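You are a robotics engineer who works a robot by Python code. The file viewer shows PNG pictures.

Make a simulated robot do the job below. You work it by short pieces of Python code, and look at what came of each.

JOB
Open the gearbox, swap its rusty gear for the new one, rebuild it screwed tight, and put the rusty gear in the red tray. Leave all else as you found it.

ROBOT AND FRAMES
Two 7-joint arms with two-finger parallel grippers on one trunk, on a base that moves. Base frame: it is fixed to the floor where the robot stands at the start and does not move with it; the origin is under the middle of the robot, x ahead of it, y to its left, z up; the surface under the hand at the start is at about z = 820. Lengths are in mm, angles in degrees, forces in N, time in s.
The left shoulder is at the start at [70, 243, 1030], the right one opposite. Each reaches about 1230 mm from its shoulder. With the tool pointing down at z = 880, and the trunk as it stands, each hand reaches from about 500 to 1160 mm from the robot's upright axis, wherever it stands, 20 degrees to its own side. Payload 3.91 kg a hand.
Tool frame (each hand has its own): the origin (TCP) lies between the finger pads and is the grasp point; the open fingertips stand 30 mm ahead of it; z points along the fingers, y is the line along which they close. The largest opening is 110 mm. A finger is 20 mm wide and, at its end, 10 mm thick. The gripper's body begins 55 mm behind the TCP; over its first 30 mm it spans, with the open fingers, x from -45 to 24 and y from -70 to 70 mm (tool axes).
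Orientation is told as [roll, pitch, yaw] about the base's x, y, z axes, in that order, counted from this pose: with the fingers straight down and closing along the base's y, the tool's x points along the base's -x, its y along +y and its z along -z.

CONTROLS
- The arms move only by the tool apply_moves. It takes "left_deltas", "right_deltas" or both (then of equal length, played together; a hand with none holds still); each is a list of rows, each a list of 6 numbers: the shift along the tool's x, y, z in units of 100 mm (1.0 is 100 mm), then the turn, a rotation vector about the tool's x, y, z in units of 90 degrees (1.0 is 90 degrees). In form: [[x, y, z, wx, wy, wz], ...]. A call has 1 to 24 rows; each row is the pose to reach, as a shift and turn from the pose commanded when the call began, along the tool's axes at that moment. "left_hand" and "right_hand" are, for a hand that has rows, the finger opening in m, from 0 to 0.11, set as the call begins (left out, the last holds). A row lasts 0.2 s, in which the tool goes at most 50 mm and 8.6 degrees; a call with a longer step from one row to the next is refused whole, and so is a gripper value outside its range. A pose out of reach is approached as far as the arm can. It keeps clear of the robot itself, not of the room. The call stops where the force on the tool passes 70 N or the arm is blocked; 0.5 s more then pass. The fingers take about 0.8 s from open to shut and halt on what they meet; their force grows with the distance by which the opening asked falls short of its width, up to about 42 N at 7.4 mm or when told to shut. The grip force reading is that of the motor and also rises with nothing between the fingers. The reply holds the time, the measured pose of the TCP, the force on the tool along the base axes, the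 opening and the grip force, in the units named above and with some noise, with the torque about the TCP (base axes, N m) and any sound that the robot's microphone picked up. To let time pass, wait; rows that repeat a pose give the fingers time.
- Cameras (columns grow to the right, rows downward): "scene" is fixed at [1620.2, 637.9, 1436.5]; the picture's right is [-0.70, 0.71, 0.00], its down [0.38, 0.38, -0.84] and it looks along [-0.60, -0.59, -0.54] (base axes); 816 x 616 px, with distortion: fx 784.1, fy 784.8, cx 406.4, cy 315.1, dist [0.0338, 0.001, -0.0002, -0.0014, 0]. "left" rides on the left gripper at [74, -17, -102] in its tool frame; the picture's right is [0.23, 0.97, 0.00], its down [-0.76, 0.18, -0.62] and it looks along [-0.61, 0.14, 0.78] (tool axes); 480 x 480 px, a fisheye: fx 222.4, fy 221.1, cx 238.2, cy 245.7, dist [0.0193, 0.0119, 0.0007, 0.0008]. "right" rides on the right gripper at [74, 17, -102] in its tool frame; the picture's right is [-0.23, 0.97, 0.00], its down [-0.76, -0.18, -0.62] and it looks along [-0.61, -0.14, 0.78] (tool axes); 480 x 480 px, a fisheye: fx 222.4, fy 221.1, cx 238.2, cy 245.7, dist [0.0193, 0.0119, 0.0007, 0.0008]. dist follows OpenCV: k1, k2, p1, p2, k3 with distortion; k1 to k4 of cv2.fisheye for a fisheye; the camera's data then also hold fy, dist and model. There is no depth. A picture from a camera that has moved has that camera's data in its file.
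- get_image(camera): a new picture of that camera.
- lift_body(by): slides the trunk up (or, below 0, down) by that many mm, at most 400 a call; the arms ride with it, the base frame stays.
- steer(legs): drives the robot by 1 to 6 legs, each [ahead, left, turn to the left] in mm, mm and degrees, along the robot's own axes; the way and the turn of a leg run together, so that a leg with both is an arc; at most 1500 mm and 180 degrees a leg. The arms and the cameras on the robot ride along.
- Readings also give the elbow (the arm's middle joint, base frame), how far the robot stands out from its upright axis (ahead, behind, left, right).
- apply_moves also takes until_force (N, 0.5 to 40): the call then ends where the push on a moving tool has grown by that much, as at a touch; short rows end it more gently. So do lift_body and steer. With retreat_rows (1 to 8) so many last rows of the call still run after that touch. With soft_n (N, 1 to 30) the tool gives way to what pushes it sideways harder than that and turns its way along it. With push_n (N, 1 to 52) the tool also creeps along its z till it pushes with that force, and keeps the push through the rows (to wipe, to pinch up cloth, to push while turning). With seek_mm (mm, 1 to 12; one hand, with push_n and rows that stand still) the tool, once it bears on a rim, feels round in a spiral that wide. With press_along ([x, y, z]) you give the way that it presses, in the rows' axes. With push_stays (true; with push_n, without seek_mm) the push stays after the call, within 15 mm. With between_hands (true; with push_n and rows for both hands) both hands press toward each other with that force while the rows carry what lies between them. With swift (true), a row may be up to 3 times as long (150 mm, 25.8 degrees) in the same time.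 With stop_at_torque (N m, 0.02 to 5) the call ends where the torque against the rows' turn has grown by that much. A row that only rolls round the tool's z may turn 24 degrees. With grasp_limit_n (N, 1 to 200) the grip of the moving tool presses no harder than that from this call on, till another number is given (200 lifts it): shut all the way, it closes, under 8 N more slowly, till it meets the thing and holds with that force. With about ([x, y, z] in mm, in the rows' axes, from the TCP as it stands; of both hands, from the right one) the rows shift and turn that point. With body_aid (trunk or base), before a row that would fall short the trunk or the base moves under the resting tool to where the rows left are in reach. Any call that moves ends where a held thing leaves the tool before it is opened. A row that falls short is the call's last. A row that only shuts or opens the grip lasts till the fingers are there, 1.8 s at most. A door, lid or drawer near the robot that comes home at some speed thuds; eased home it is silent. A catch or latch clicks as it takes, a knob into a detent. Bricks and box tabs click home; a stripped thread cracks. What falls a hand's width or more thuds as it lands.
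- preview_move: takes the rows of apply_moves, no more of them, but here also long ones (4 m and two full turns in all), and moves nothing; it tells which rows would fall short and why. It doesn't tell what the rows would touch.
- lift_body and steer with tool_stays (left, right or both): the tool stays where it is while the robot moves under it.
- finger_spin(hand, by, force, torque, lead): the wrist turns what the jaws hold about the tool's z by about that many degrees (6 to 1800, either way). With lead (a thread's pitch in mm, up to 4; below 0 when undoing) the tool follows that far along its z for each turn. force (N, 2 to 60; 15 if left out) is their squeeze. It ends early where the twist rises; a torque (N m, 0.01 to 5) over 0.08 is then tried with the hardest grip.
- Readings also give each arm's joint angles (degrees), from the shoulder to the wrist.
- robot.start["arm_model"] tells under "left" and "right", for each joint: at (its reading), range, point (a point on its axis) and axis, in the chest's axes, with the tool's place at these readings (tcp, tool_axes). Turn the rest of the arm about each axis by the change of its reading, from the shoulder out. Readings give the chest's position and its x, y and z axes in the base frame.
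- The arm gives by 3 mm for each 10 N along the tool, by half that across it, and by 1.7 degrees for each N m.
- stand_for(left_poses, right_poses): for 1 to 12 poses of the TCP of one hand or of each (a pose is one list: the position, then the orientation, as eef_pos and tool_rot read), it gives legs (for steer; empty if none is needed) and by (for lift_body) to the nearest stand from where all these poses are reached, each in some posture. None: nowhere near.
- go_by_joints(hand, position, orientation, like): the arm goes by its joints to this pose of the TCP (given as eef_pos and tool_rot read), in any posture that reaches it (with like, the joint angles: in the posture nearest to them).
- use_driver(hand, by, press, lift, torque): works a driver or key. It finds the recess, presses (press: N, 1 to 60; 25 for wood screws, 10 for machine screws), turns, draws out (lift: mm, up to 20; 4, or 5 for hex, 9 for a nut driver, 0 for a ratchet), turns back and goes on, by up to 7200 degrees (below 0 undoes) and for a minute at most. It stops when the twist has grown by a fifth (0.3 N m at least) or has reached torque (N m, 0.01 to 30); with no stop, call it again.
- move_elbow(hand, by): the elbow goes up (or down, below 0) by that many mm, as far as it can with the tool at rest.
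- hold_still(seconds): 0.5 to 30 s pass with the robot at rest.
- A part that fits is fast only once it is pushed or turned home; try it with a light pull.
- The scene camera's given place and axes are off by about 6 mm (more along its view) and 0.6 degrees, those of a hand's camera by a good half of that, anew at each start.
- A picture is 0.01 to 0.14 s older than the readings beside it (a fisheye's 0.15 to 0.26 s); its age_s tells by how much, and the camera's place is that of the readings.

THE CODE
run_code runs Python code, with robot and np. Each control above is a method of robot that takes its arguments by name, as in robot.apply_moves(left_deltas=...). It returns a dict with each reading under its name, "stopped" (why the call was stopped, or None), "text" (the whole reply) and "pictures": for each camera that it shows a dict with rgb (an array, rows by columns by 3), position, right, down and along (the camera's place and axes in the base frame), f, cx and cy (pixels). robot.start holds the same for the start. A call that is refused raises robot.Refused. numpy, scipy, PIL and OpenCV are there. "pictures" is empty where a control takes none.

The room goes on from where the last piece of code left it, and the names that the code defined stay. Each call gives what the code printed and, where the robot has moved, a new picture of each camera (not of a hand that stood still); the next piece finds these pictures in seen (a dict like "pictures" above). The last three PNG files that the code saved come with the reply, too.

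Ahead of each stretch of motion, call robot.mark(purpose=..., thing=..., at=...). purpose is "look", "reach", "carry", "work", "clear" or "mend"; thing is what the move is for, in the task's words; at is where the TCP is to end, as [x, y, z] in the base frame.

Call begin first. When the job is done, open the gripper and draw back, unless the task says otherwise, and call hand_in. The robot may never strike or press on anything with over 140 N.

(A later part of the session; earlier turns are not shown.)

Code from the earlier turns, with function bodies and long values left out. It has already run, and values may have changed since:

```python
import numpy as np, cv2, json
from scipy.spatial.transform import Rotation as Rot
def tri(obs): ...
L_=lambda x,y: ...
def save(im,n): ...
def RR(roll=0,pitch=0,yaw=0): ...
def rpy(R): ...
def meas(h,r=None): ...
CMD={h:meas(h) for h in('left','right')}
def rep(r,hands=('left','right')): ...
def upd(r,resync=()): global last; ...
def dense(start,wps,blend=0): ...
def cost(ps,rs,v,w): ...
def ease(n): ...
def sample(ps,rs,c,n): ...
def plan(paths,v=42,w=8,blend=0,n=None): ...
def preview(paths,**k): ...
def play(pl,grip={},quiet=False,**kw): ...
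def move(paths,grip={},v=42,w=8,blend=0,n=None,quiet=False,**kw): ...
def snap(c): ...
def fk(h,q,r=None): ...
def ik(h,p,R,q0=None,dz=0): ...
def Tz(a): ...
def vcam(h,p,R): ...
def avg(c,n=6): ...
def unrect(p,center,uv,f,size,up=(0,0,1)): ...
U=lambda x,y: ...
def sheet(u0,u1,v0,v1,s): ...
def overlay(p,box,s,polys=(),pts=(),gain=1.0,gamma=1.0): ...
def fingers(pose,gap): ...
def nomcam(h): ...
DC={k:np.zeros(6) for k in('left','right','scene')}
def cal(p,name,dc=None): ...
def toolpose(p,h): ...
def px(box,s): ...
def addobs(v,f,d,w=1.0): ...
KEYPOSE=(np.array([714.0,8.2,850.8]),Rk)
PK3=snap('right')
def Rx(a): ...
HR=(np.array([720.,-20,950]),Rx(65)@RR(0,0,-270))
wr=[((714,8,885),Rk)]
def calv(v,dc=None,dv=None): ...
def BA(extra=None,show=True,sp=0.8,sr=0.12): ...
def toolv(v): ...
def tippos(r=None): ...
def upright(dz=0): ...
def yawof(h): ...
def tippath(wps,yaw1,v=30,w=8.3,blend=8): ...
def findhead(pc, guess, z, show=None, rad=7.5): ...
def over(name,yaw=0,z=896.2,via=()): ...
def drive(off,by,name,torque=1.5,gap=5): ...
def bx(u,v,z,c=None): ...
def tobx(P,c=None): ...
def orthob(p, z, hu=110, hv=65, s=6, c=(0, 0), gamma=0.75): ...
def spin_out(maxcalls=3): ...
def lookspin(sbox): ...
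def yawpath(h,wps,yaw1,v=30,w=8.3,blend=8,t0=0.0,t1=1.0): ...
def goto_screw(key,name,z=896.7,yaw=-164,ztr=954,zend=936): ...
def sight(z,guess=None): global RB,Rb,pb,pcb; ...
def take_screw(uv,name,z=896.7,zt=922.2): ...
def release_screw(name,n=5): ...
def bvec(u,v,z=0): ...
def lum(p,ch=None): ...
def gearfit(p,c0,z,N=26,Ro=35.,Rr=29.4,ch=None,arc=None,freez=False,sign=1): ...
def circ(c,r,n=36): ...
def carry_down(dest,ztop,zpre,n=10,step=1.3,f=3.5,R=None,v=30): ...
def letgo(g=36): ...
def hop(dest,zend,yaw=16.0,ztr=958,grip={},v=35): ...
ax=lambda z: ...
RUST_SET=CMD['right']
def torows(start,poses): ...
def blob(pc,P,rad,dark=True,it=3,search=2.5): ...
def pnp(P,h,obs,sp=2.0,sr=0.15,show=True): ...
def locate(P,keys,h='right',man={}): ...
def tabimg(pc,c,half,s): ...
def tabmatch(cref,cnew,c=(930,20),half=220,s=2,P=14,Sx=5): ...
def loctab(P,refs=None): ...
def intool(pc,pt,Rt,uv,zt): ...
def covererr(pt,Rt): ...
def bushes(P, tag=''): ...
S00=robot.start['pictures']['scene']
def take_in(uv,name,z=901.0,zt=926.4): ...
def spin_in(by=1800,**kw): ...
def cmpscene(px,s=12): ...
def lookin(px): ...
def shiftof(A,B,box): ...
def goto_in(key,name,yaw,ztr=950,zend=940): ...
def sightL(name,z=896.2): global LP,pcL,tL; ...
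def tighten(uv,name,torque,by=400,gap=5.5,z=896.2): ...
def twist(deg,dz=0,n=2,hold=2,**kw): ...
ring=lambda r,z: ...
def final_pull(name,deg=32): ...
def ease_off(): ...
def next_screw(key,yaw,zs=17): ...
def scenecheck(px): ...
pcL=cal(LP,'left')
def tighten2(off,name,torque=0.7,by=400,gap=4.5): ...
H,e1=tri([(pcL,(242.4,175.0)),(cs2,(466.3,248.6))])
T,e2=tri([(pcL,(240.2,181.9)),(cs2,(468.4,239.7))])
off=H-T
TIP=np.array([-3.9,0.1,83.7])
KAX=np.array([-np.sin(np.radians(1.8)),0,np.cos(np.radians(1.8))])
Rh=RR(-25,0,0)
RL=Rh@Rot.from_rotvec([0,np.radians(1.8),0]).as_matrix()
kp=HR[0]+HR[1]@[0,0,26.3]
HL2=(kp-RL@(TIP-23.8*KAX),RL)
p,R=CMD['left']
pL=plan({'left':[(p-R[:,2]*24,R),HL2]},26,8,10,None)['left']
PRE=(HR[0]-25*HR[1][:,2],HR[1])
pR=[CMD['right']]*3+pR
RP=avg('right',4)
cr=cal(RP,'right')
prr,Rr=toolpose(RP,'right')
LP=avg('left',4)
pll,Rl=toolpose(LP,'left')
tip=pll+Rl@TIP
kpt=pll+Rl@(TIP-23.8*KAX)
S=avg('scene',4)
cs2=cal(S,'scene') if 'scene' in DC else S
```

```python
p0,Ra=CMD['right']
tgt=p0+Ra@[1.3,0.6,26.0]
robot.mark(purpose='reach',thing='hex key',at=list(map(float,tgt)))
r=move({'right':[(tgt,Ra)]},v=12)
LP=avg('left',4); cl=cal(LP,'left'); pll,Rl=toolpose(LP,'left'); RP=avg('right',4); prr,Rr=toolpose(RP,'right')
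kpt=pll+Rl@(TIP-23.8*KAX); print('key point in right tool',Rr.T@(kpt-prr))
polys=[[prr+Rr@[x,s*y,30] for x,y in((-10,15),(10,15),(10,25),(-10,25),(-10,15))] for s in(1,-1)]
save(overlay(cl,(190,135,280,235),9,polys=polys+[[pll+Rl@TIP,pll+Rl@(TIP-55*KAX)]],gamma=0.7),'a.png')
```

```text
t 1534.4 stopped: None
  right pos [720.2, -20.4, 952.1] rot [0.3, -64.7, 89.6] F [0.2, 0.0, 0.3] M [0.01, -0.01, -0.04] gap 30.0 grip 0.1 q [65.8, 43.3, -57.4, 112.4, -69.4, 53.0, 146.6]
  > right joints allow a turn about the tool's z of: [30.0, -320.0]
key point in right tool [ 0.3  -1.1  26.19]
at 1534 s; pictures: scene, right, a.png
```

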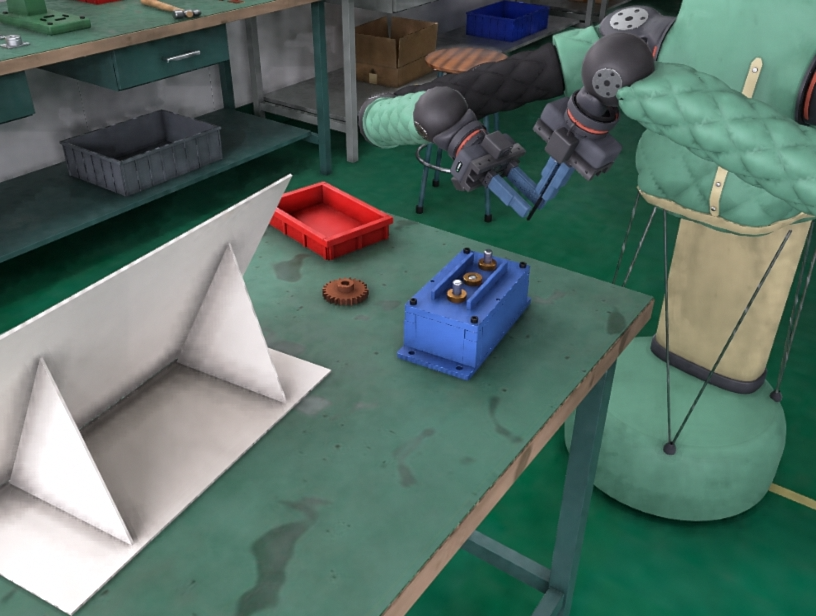

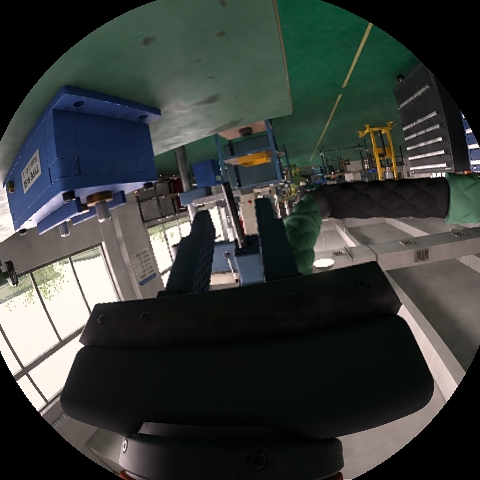

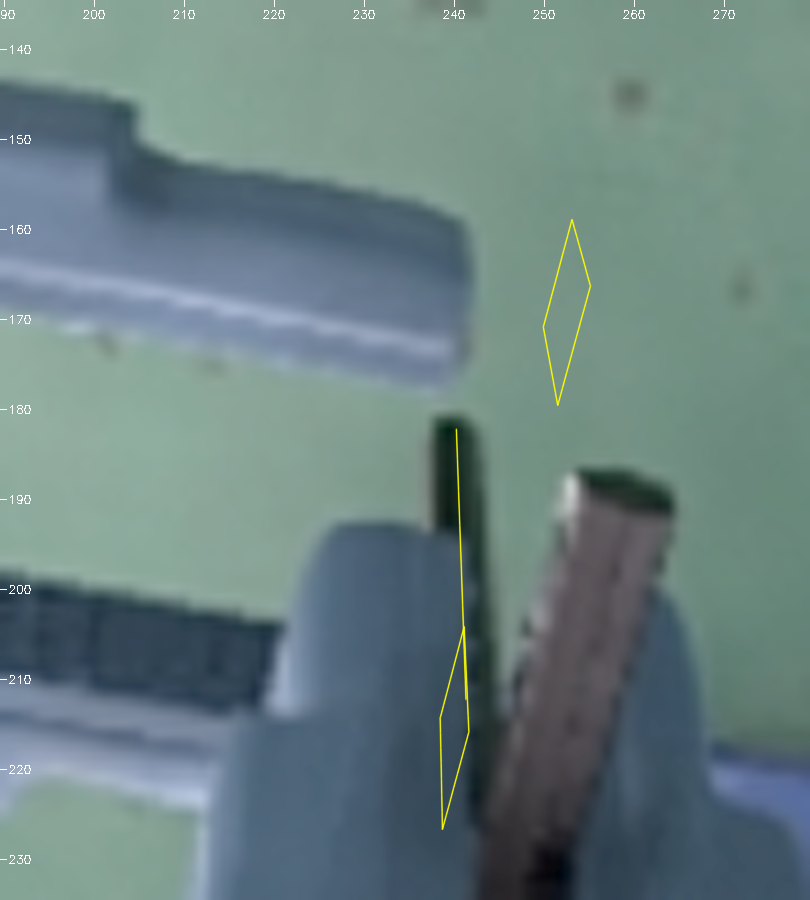

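```python
LP=avg('left',8); cl=cal(LP,'left'); pll,Rl=toolpose(LP,'left'); RP=avg('right',8); cr=cal(RP,'right'); prr,Rr=toolpose(RP,'right')
print(pll,rpy(Rl),prr,rpy(Rr),DC)
kpt=pll+Rl@(TIP-23.8*KAX); print('key point in right tool',Rr.T@(kpt-prr))
def fingers(p,R,g):
    out=[]
    for s in(1,-1):
        out.append([p+R@[x,s*y,30] for x,y in((-10,g/2),(10,g/2),(10,g/2+10),(-10,g/2+10),(-10,g/2))])
        out.append([p+R@[-10,s*g/2,30],p+R@[-10,s*g/2,-55]])
    return out
polys=fingers(prr,Rr,30)+[[pll+Rl@TIP,pll+Rl@(TIP-55*KAX)]]
save(overlay(cl,(110,110,280,260),6,polys=polys,gamma=0.7),'a.png')
S=avg('scene',8); cs2=cal(S,'scene') if 'scene' in DC else S
save(overlay(cs2,(490,165,570,230),13,polys=polys+fingers(pll,Rl,4.2)[::2],gamma=0.7),'b.png')
save(overlay(cr,(180,160,290,270),9,polys=polys+fingers(pll,Rl,4.2)[::2],gamma=0.5),'c.png')
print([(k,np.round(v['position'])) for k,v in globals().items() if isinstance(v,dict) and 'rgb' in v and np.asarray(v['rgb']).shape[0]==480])
```

```text
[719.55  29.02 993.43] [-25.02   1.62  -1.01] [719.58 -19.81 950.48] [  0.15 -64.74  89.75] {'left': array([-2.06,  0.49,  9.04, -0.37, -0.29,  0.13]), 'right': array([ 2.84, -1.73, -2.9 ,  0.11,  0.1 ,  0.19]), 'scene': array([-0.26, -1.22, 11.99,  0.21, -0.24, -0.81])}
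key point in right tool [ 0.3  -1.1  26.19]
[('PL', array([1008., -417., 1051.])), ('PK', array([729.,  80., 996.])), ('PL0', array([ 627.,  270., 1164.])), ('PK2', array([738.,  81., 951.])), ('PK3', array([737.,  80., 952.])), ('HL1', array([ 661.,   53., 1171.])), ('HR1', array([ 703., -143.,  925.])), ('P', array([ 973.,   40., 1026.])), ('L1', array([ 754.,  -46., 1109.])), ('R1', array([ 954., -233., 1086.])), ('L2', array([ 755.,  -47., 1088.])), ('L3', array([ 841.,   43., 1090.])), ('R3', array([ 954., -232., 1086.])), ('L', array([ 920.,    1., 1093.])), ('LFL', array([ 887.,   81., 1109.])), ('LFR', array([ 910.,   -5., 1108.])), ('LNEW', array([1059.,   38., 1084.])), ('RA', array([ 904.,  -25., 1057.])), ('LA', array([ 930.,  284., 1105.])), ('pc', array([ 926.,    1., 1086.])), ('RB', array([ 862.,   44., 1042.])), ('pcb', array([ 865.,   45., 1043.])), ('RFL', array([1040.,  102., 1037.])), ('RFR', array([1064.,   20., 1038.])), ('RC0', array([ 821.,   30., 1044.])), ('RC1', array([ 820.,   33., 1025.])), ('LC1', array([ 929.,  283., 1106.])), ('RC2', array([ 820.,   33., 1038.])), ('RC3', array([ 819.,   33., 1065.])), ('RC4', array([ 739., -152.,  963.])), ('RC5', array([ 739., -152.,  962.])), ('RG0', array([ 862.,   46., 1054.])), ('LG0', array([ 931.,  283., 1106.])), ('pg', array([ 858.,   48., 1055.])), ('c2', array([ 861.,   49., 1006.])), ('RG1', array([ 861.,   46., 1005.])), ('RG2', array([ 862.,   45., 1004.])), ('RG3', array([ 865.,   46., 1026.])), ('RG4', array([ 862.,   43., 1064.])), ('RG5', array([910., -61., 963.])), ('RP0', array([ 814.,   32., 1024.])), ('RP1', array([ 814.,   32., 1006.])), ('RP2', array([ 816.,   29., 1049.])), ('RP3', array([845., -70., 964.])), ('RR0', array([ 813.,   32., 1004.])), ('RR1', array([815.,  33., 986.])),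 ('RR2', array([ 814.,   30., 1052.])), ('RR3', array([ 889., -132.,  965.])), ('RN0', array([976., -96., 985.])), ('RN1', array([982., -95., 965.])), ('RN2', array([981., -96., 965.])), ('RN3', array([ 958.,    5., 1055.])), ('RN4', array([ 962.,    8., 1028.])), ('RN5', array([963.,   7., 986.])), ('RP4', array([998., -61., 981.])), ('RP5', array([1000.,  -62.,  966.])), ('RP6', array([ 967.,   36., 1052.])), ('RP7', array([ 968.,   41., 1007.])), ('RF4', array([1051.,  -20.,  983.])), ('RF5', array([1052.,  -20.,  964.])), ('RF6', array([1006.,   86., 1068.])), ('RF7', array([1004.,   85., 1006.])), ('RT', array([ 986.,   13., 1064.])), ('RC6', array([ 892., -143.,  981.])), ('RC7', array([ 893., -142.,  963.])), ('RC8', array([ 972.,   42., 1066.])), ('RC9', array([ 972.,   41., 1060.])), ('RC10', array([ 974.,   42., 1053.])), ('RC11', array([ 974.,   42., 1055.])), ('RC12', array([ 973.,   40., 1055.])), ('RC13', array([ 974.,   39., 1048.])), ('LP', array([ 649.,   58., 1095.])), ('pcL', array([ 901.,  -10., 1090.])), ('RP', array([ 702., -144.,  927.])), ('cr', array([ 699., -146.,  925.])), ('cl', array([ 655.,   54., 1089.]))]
at 1534 s; pictures: a.png, b.png, c.png
```

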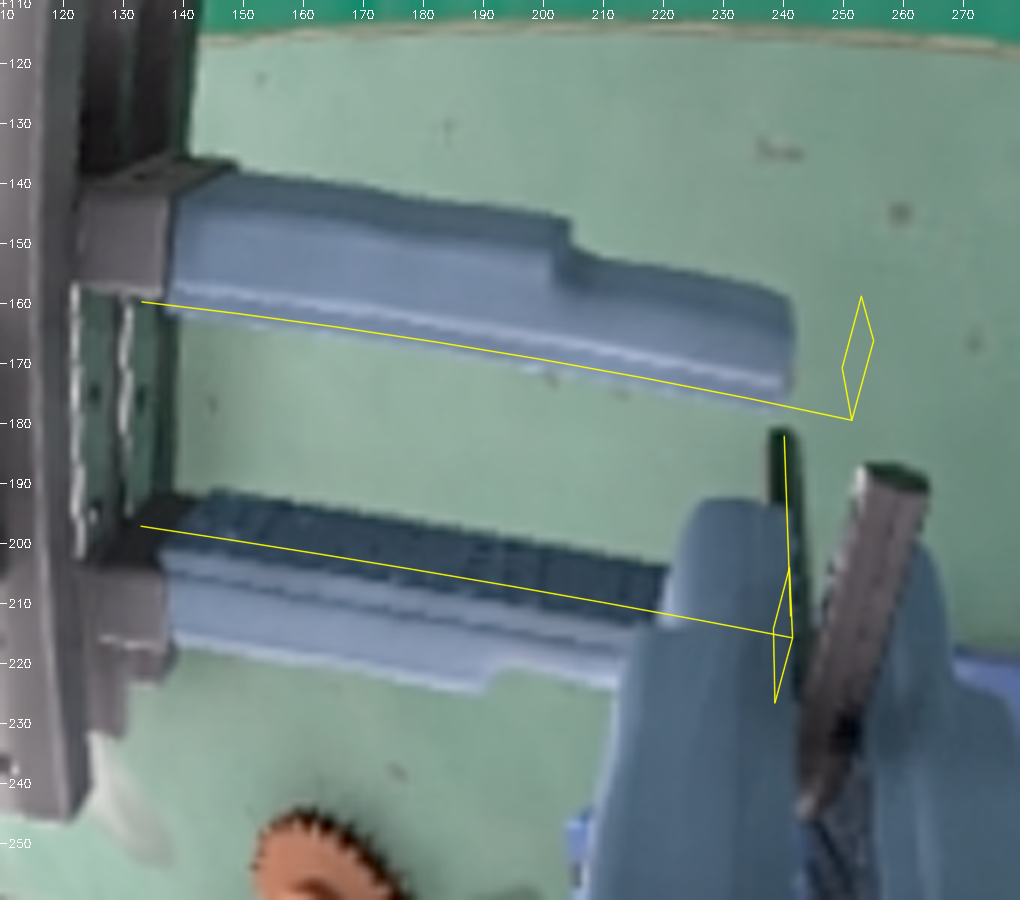

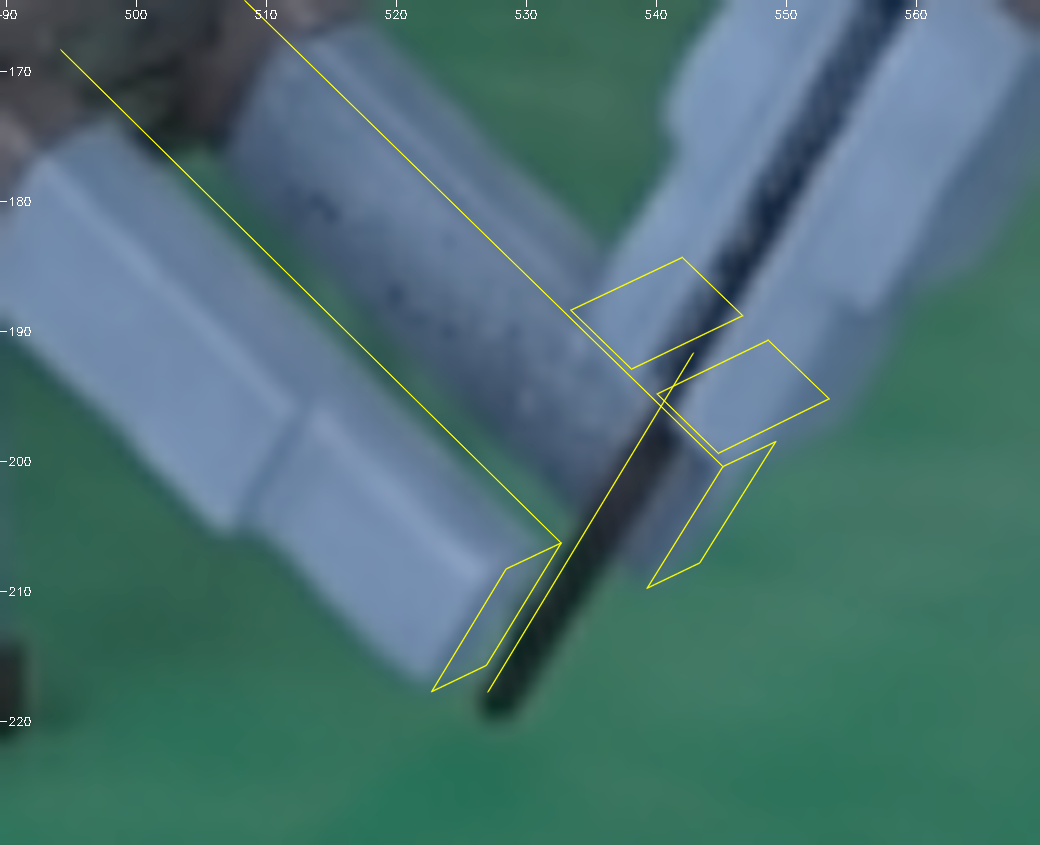

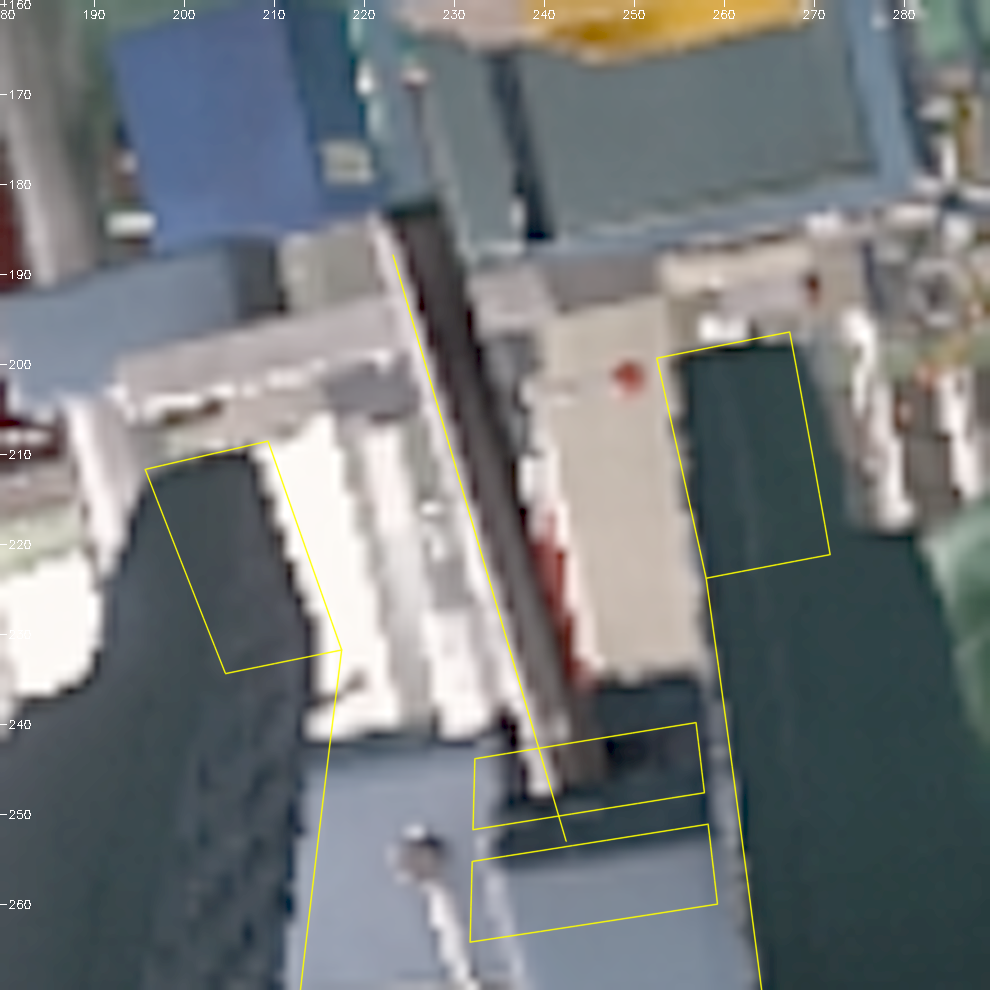

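```python
p0,Ra=CMD['right']
tgt=p0+Ra@[0.3,-0.3,7.0]
robot.mark(purpose='reach',thing='hex key',at=list(map(float,tgt)))
r=move({'right':[(tgt,Ra)]},v=7)
LP=avg('left',4); cl=cal(LP,'left'); pll,Rl=toolpose(LP,'left'); RP=avg('right',4); cr=cal(RP,'right'); prr,Rr=toolpose(RP,'right')
# draw the wanted arrangement: key at (0,0,26.3) of the right tool
want=pll+Rl@(TIP-23.8*KAX)-Rr@[0,0,26.3]; print('reading minus wanted',Rr.T@(prr-want))
save(overlay(cl,(110,110,280,260),6,polys=fingers(want,Rr,30),gamma=0.7),'a.png')
sh=prr-want
save(overlay(cr,(180,160,290,270),9,polys=[[pll+sh+Rl@TIP,pll+sh+Rl@(TIP-55*KAX)]]+fingers(pll+sh,Rl,4.2)[::2],gamma=0.5),'c.png')
```

```text
t 1535.1 stopped: None
  right pos [720.0, -13.1, 946.6] rot [0.2, -64.7, 89.7] F [0.4, -0.1, -0.5] M [0.0, -0.01, 0.01] gap 30.0 grip 0.2 q [65.7, 42.8, -57.9, 112.3, -70.1, 52.5, 146.8]
  > right joints allow a turn about the tool's z of: [110.0, -320.0]
reading minus wanted [0.82 0.83 7.92]
at 1535 s; pictures: scene, right, a.png, c.png
```

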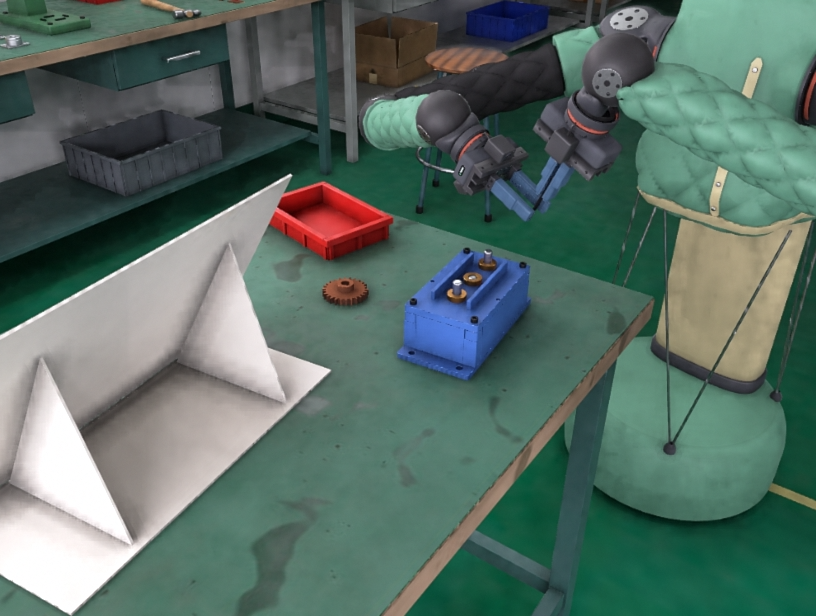

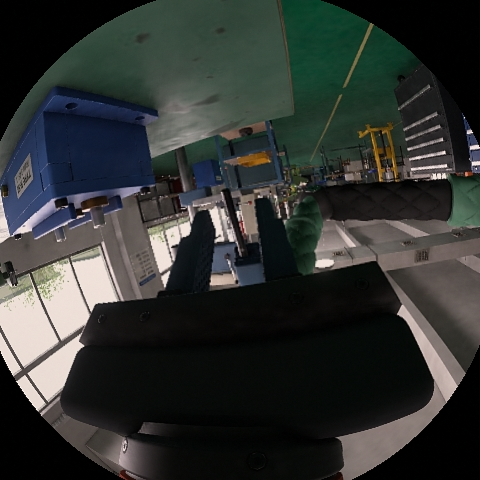

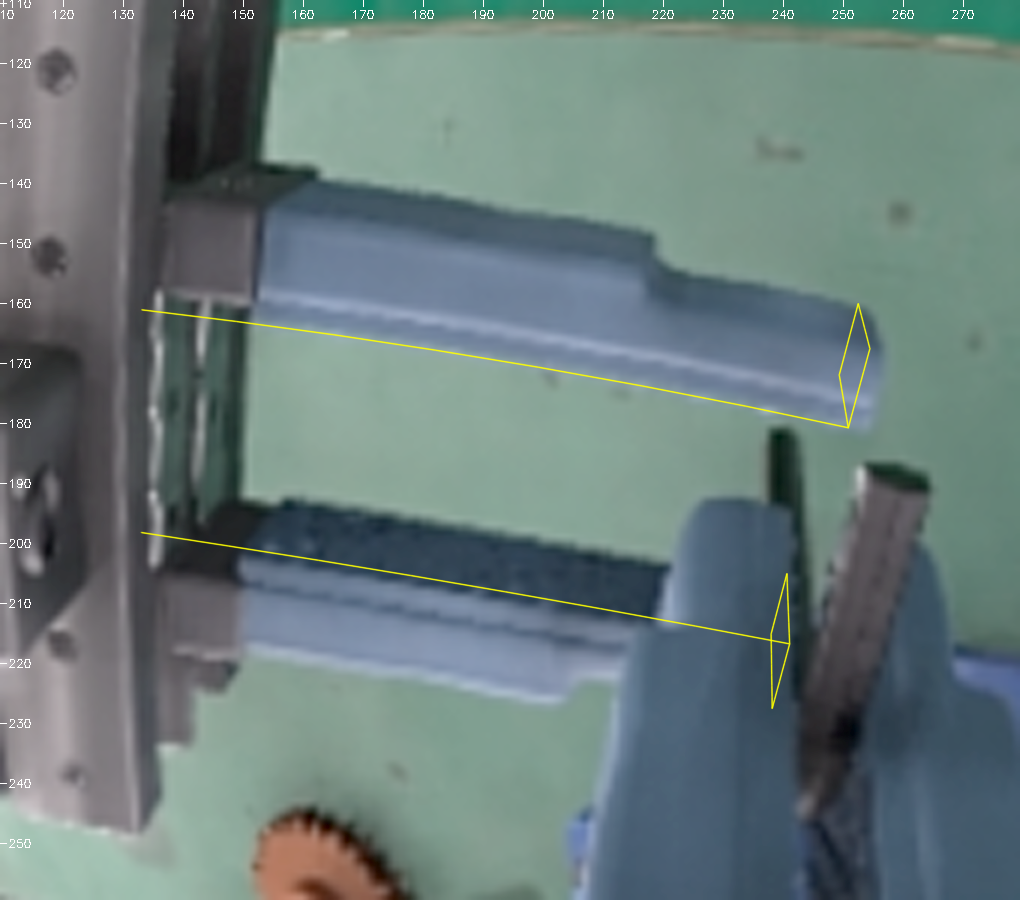

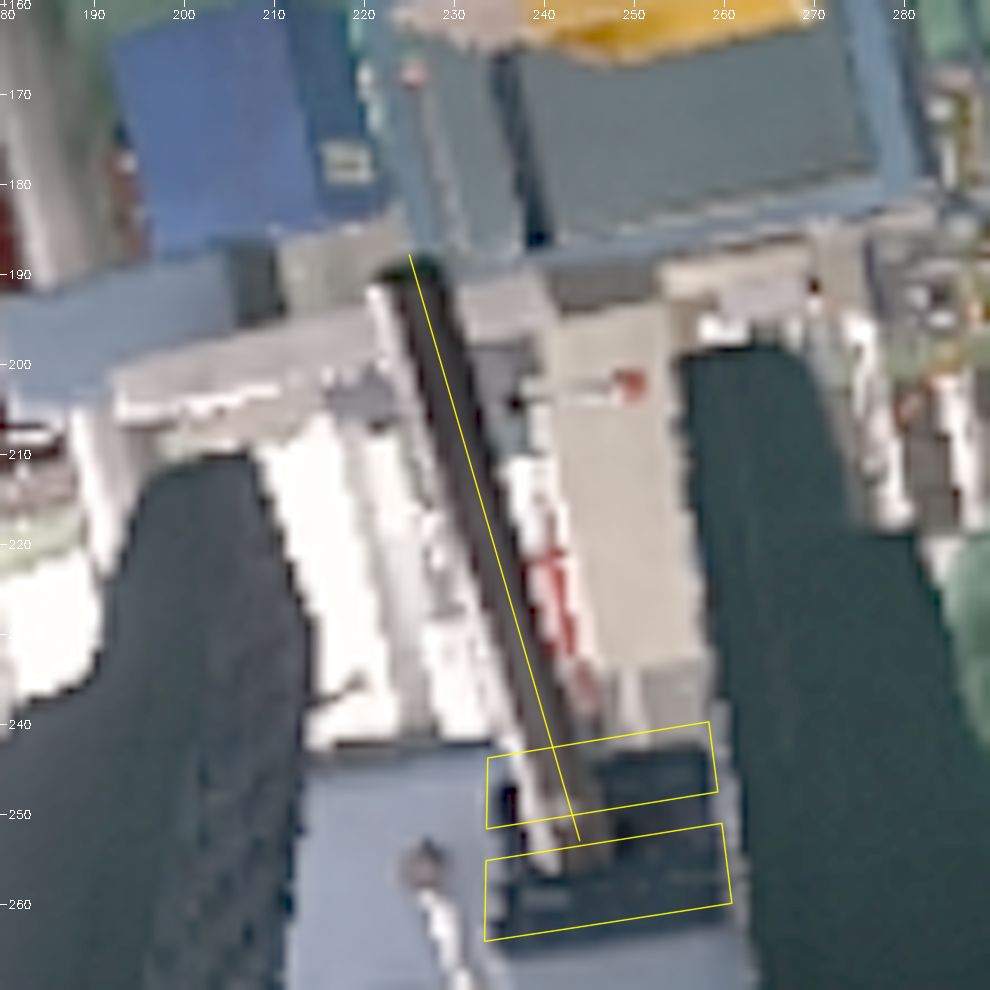

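```python
r=play({'right':[CMD['right']]},grip={'right':0})
print(r['left_wrist_force'],r['left_finger_gap'])
assert 3<r['right_finger_gap']<6.5 and r['right_grasp_force']>30
robot.mark(purpose='clear',thing='hex key',at=list(map(float,CMD['left'][0]-68*CMD['left'][1][:,2])))
r=play({'left':[CMD['left']]},grip={'left':30})
print(r['right_finger_gap'],r['right_wrist_force'])
LP=avg('left',3); RP=avg('right',3)
save(np.hstack([overlay(cal(LP,'left'),(180,140,300,280),6,gamma=0.7),overlay(cal(RP,'right'),(180,150,300,290),6,gamma=0.5)]),'a.png')
```

```text
t 1535.9 stopped: None
  right pos [720.5, -13.7, 947.0] rot [0.0, -64.8, 89.9] F [-0.6, -0.8, 0.2] M [-0.07, -0.03, 0.0] gap 4.4 grip 42.0 q [65.8, 42.7, -57.8, 112.2, -70.0, 52.6, 146.7]
  > right joints allow a turn about the tool's z of: [110.0, -320.0]
[0.4, -0.3, -0.6] 4.2
t 1537.3 stopped: None
  left pos [717.8, 30.9, 992.2] rot [-25.3, 1.5, -1.0] F [-0.2, -0.3, 0.3] M [0.01, -0.01, 0.01] gap 30.3 grip 0.0 q [84.2, 36.8, -66.1, 108.0, -78.8, 87.2, -108.7]
  > left joints allow a turn about the tool's z of: [60.0, -290.0]
4.4 [-0.1, -1.1, 0.2]
at 1537 s; pictures: scene, right, left, a.png
```

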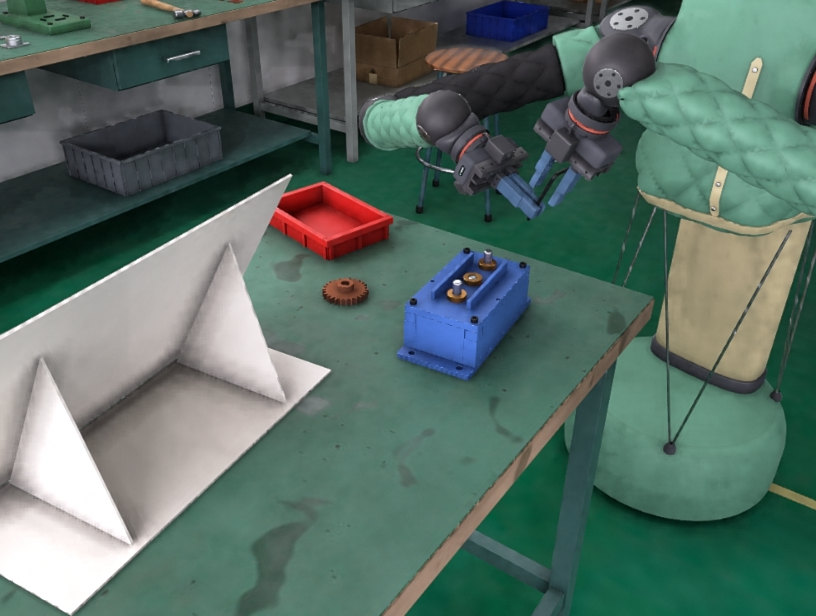

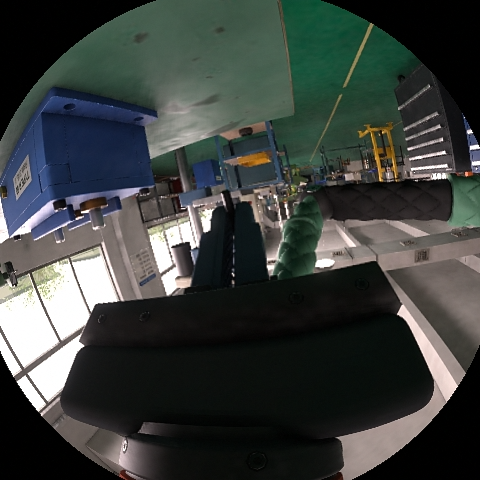

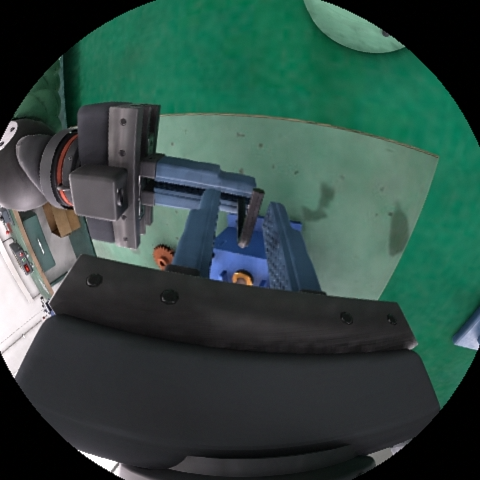

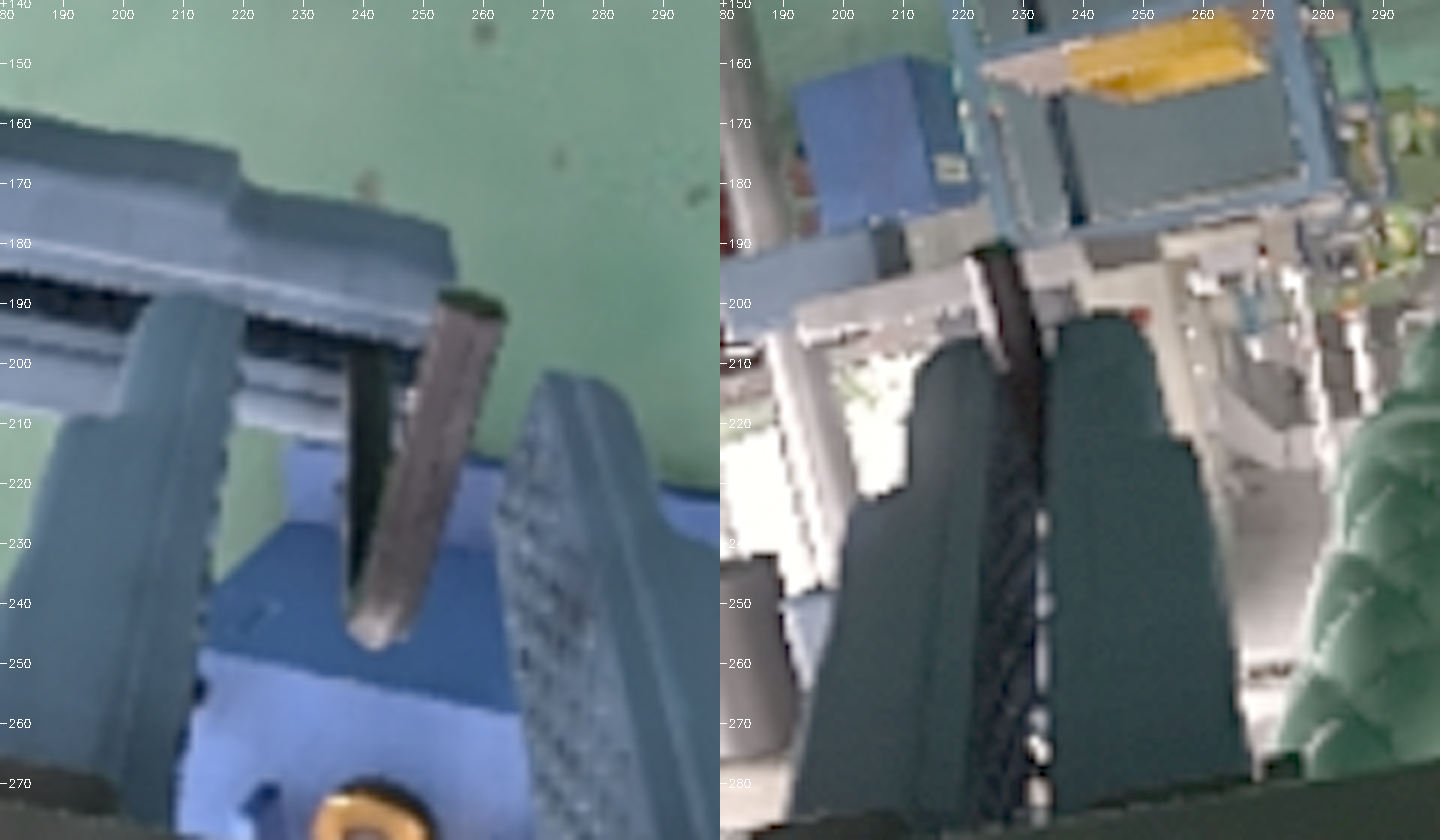

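```python
p,R=CMD['left']
LREST=(np.array([700,287,1063.]),RR(0,0,0))
pL=plan({'left':[(p-R[:,2]*62,R),LREST]},36,8,25,None)['left']
way=[(np.array(a,float),b) for a,b in wr[::-1][1:]]+[(np.array([714,8.2,860.]),KEYPOSE[1])]
pR=[CMD['right']]*2+plan({'right':way},30,8.3,0,None)['right']
pL=pL+[pL[-1]]*(len(pR)-len(pL)); print(len(pL),len(pR))
key=[np.array([23.8,0,24.3]),np.array([-68,0,24.3]),np.array([-68,31,24.3])]
for a,b in list(zip(pL,pR))[::3]:
    print(np.round(a[0]),np.round(b[0]),[np.round(b[0]+b[1]@k).tolist() for k in key],np.round(b[0]+b[1]@[74,17,-102]))
```

```text
28 28
[ 719.   37. 1010.] [720. -13. 945.] [[720.0, -1.0, 913.0], [720.0, 37.0, 997.0], [689.0, 37.0, 997.0]] [ 703. -137.  921.]
[ 715.  115. 1053.] [720. -16. 948.] [[724.0, -7.0, 916.0], [706.0, 39.0, 993.0], [676.0, 36.0, 988.0]] [ 718. -142.  935.]
[ 706.  214. 1059.] [719. -15. 950.] [[732.0, -10.0, 919.0], [682.0, 42.0, 976.0], [656.0, 30.0, 964.0]] [ 744. -139.  965.]
[ 700.  287. 1063.] [718. -11. 950.] [[737.0, -8.0, 922.0], [663.0, 35.0, 955.0], [645.0, 15.0, 940.0]] [ 768. -119.  997.]
[ 700.  287. 1063.] [717.  -8. 950.] [[740.0, -3.0, 925.0], [652.0, 18.0, 936.0], [644.0, -9.0, 923.0]] [ 785.  -84. 1027.]
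[ 700.  287. 1063.] [717.  -5. 946.] [[740.0, 4.0, 923.0], [649.0, -6.0, 921.0], [652.0, -36.0, 914.0]] [ 793.  -38. 1043.]
[ 700.  287. 1063.] [716.  -1. 932.] [[737.0, 11.0, 909.0], [656.0, -31.0, 907.0], [670.0, -59.0, 905.0]] [ 790.   13. 1035.]
[ 700.  287. 1063.] [715.   2. 913.] [[730.0, 21.0, 889.0], [672.0, -50.0, 889.0], [696.0, -70.0, 889.0]] [ 775.   49. 1015.]
[ 700.  287. 1063.] [714.   6. 894.] [[721.0, 29.0, 869.0], [697.0, -59.0, 869.0], [727.0, -67.0, 869.0]] [750.  73. 996.]
[ 700.  287. 1063.] [714.   8. 860.] [[716.0, 32.0, 836.0], [709.0, -60.0, 836.0], [740.0, -62.0, 836.0]] [737.  81. 962.]
at 1537 s; pictures: none, as the robot has not moved
```

```python
robot.mark(purpose='carry',thing='hex key',at=[714.,8.2,851.])
r=play({'left':pL,'right':pR},grip={'left':110})
assert not r['stopped'] and 3<r['right_finger_gap']<6
p0,Ra=CMD['right']
r=play({'right':[(p0-[0,0,1.6*(i+1)],Ra) for i in range(9)]},until_force=3)
RP=avg('right',3); PKo=PK3
save(np.hstack([overlay(cal(PKo,'right'),(140,100,340,300),4,gamma=0.7),overlay(cal(RP,'right'),(140,100,340,300),4,gamma=0.7)]),'a.png')
```

```text
t 1544.5 stopped: None
  left pos [699.3, 286.3, 1062.3] rot [-0.3, -0.3, -0.2] F [-0.3, -0.4, -1.1] M [0.02, -0.03, 0.0] gap 109.9 grip 0.0 q [104.1, 55.2, -81.3, 109.5, -75.8, 105.6, -123.3]
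  right pos [715.7, 8.0, 861.8] rot [0.2, -0.4, -94.5] F [-0.1, -0.2, 0.2] M [0.02, -0.01, -0.02] gap 4.4 grip 42.0 q [86.9, 28.6, -82.3, 106.6, -91.7, 96.8, -7.9]
  > left joints allow a turn about the tool's z of: [50.0, -300.0]
  > right joints allow a turn about the tool's z of: [180.0, -160.0]
t 1546.7 stopped: stopped in row 9 (right hand): the force on the tool changed by as much as was asked; the commanded pose now lies on the row's line, as far along as the tool got
  right pos [714.6, 7.3, 850.0] rot [0.1, -0.4, -94.5] F [-1.8, -1.3, 2.3] M [0.03, 0.02, 0.0] gap 4.4 grip 42.1 q [86.1, 28.7, -82.8, 106.6, -92.4, 96.3, -7.9]
  > right joints allow a turn about the tool's z of: [180.0, -160.0]
  > stopped in row 9 (right hand): the force on the tool changed by as much as was asked; the commanded pose now lies on the row's line, as far along as the tool got
at 1547 s; pictures: scene, right, left, a.png
```

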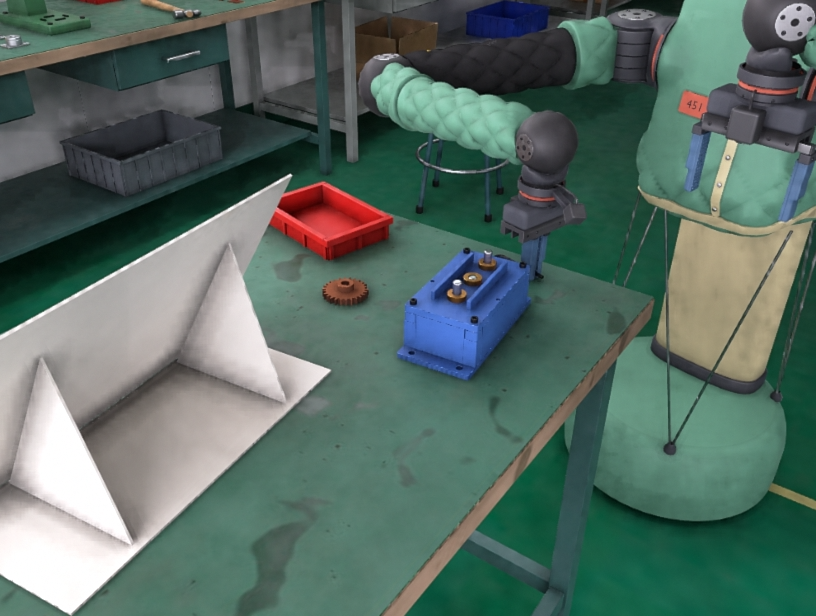

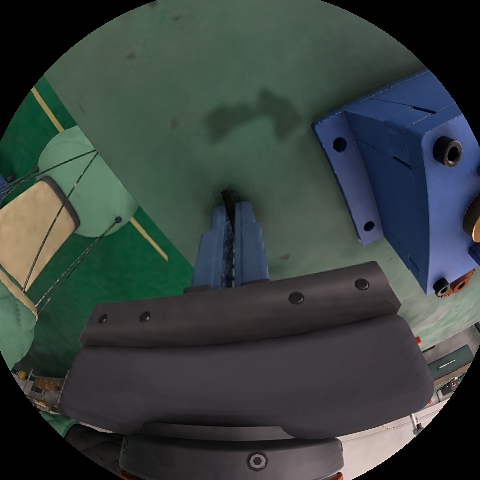

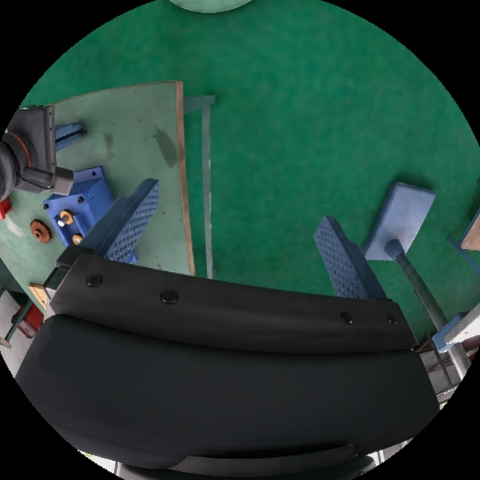

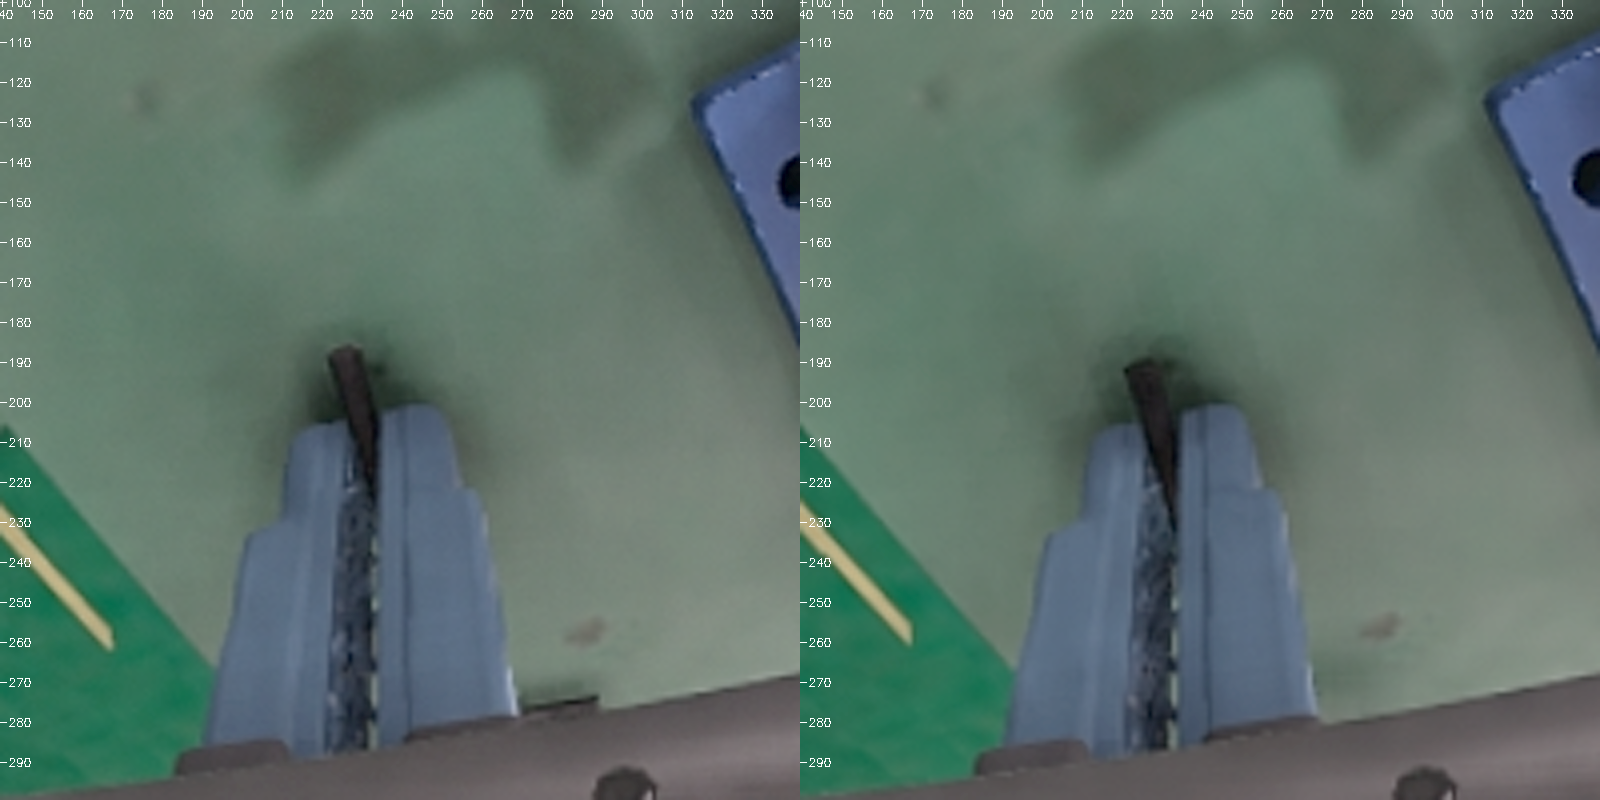

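```python
p0,Ra=CMD['right']
robot.mark(purpose='clear',thing='hex key',at=[float(p0[0]),float(p0[1]),890.])
r=play({'right':[(p0+[0,0,1.2],Ra)]},grip={'right':22},quiet=True)
r=play({'right':[CMD['right']]},quiet=True) if r['right_finger_gap']<15 else r
print(r['right_finger_gap'],RUST_SET)
G=np.array([961.5,-154.])
robot.mark(purpose='reach',thing='rusty gear',at=[961.5,-154.,862.])
Rg=RR(0,0,-94.5)
r=move({'right':[((p0[0],p0[1],895),Ra),((800,-115,935),Rg),((G[0],G[1],925),Rg),((G[0],G[1],885),Rg)]},grip={'right':40},v=40,blend=25)
RP=avg('right',4); cr=cal(RP,'right'); prr,Rr=toolpose(RP,'right'); print(prr)
save(overlay(cr,(170,130,300,260),7,gamma=0.7),'a.png')
S=avg('scene',4); save(np.hstack([overlay(S00,(500,235,580,305),8,gamma=0.7),overlay(S,(500,235,580,305),8,gamma=0.7)]),'b.png')
```

```text
22.4 (array([ 961.6, -153.9,  863.5]), array([[-1.  ,  0.09,  0.  ],
       [ 0.09,  1.  ,  0.  ],
       [ 0.  ,  0.  , -1.  ]]))
t 1550.1 stopped: None
  right pos [961.6, -155.6, 882.9] rot [-0.1, -0.2, -94.3] F [-0.2, 0.7, -0.2] M [0.01, 0.01, 0.0] gap 40.3 grip 0.1 q [88.8, 28.3, -81.1, 71.6, -94.1, 97.3, -42.6]
  > right joints allow a turn about the tool's z of: [210.0, -120.0]
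[ 960.2  -155.01  882.5 ]
(c, r, n=36)
at 1550 s; pictures: scene, right, a.png, b.png
```

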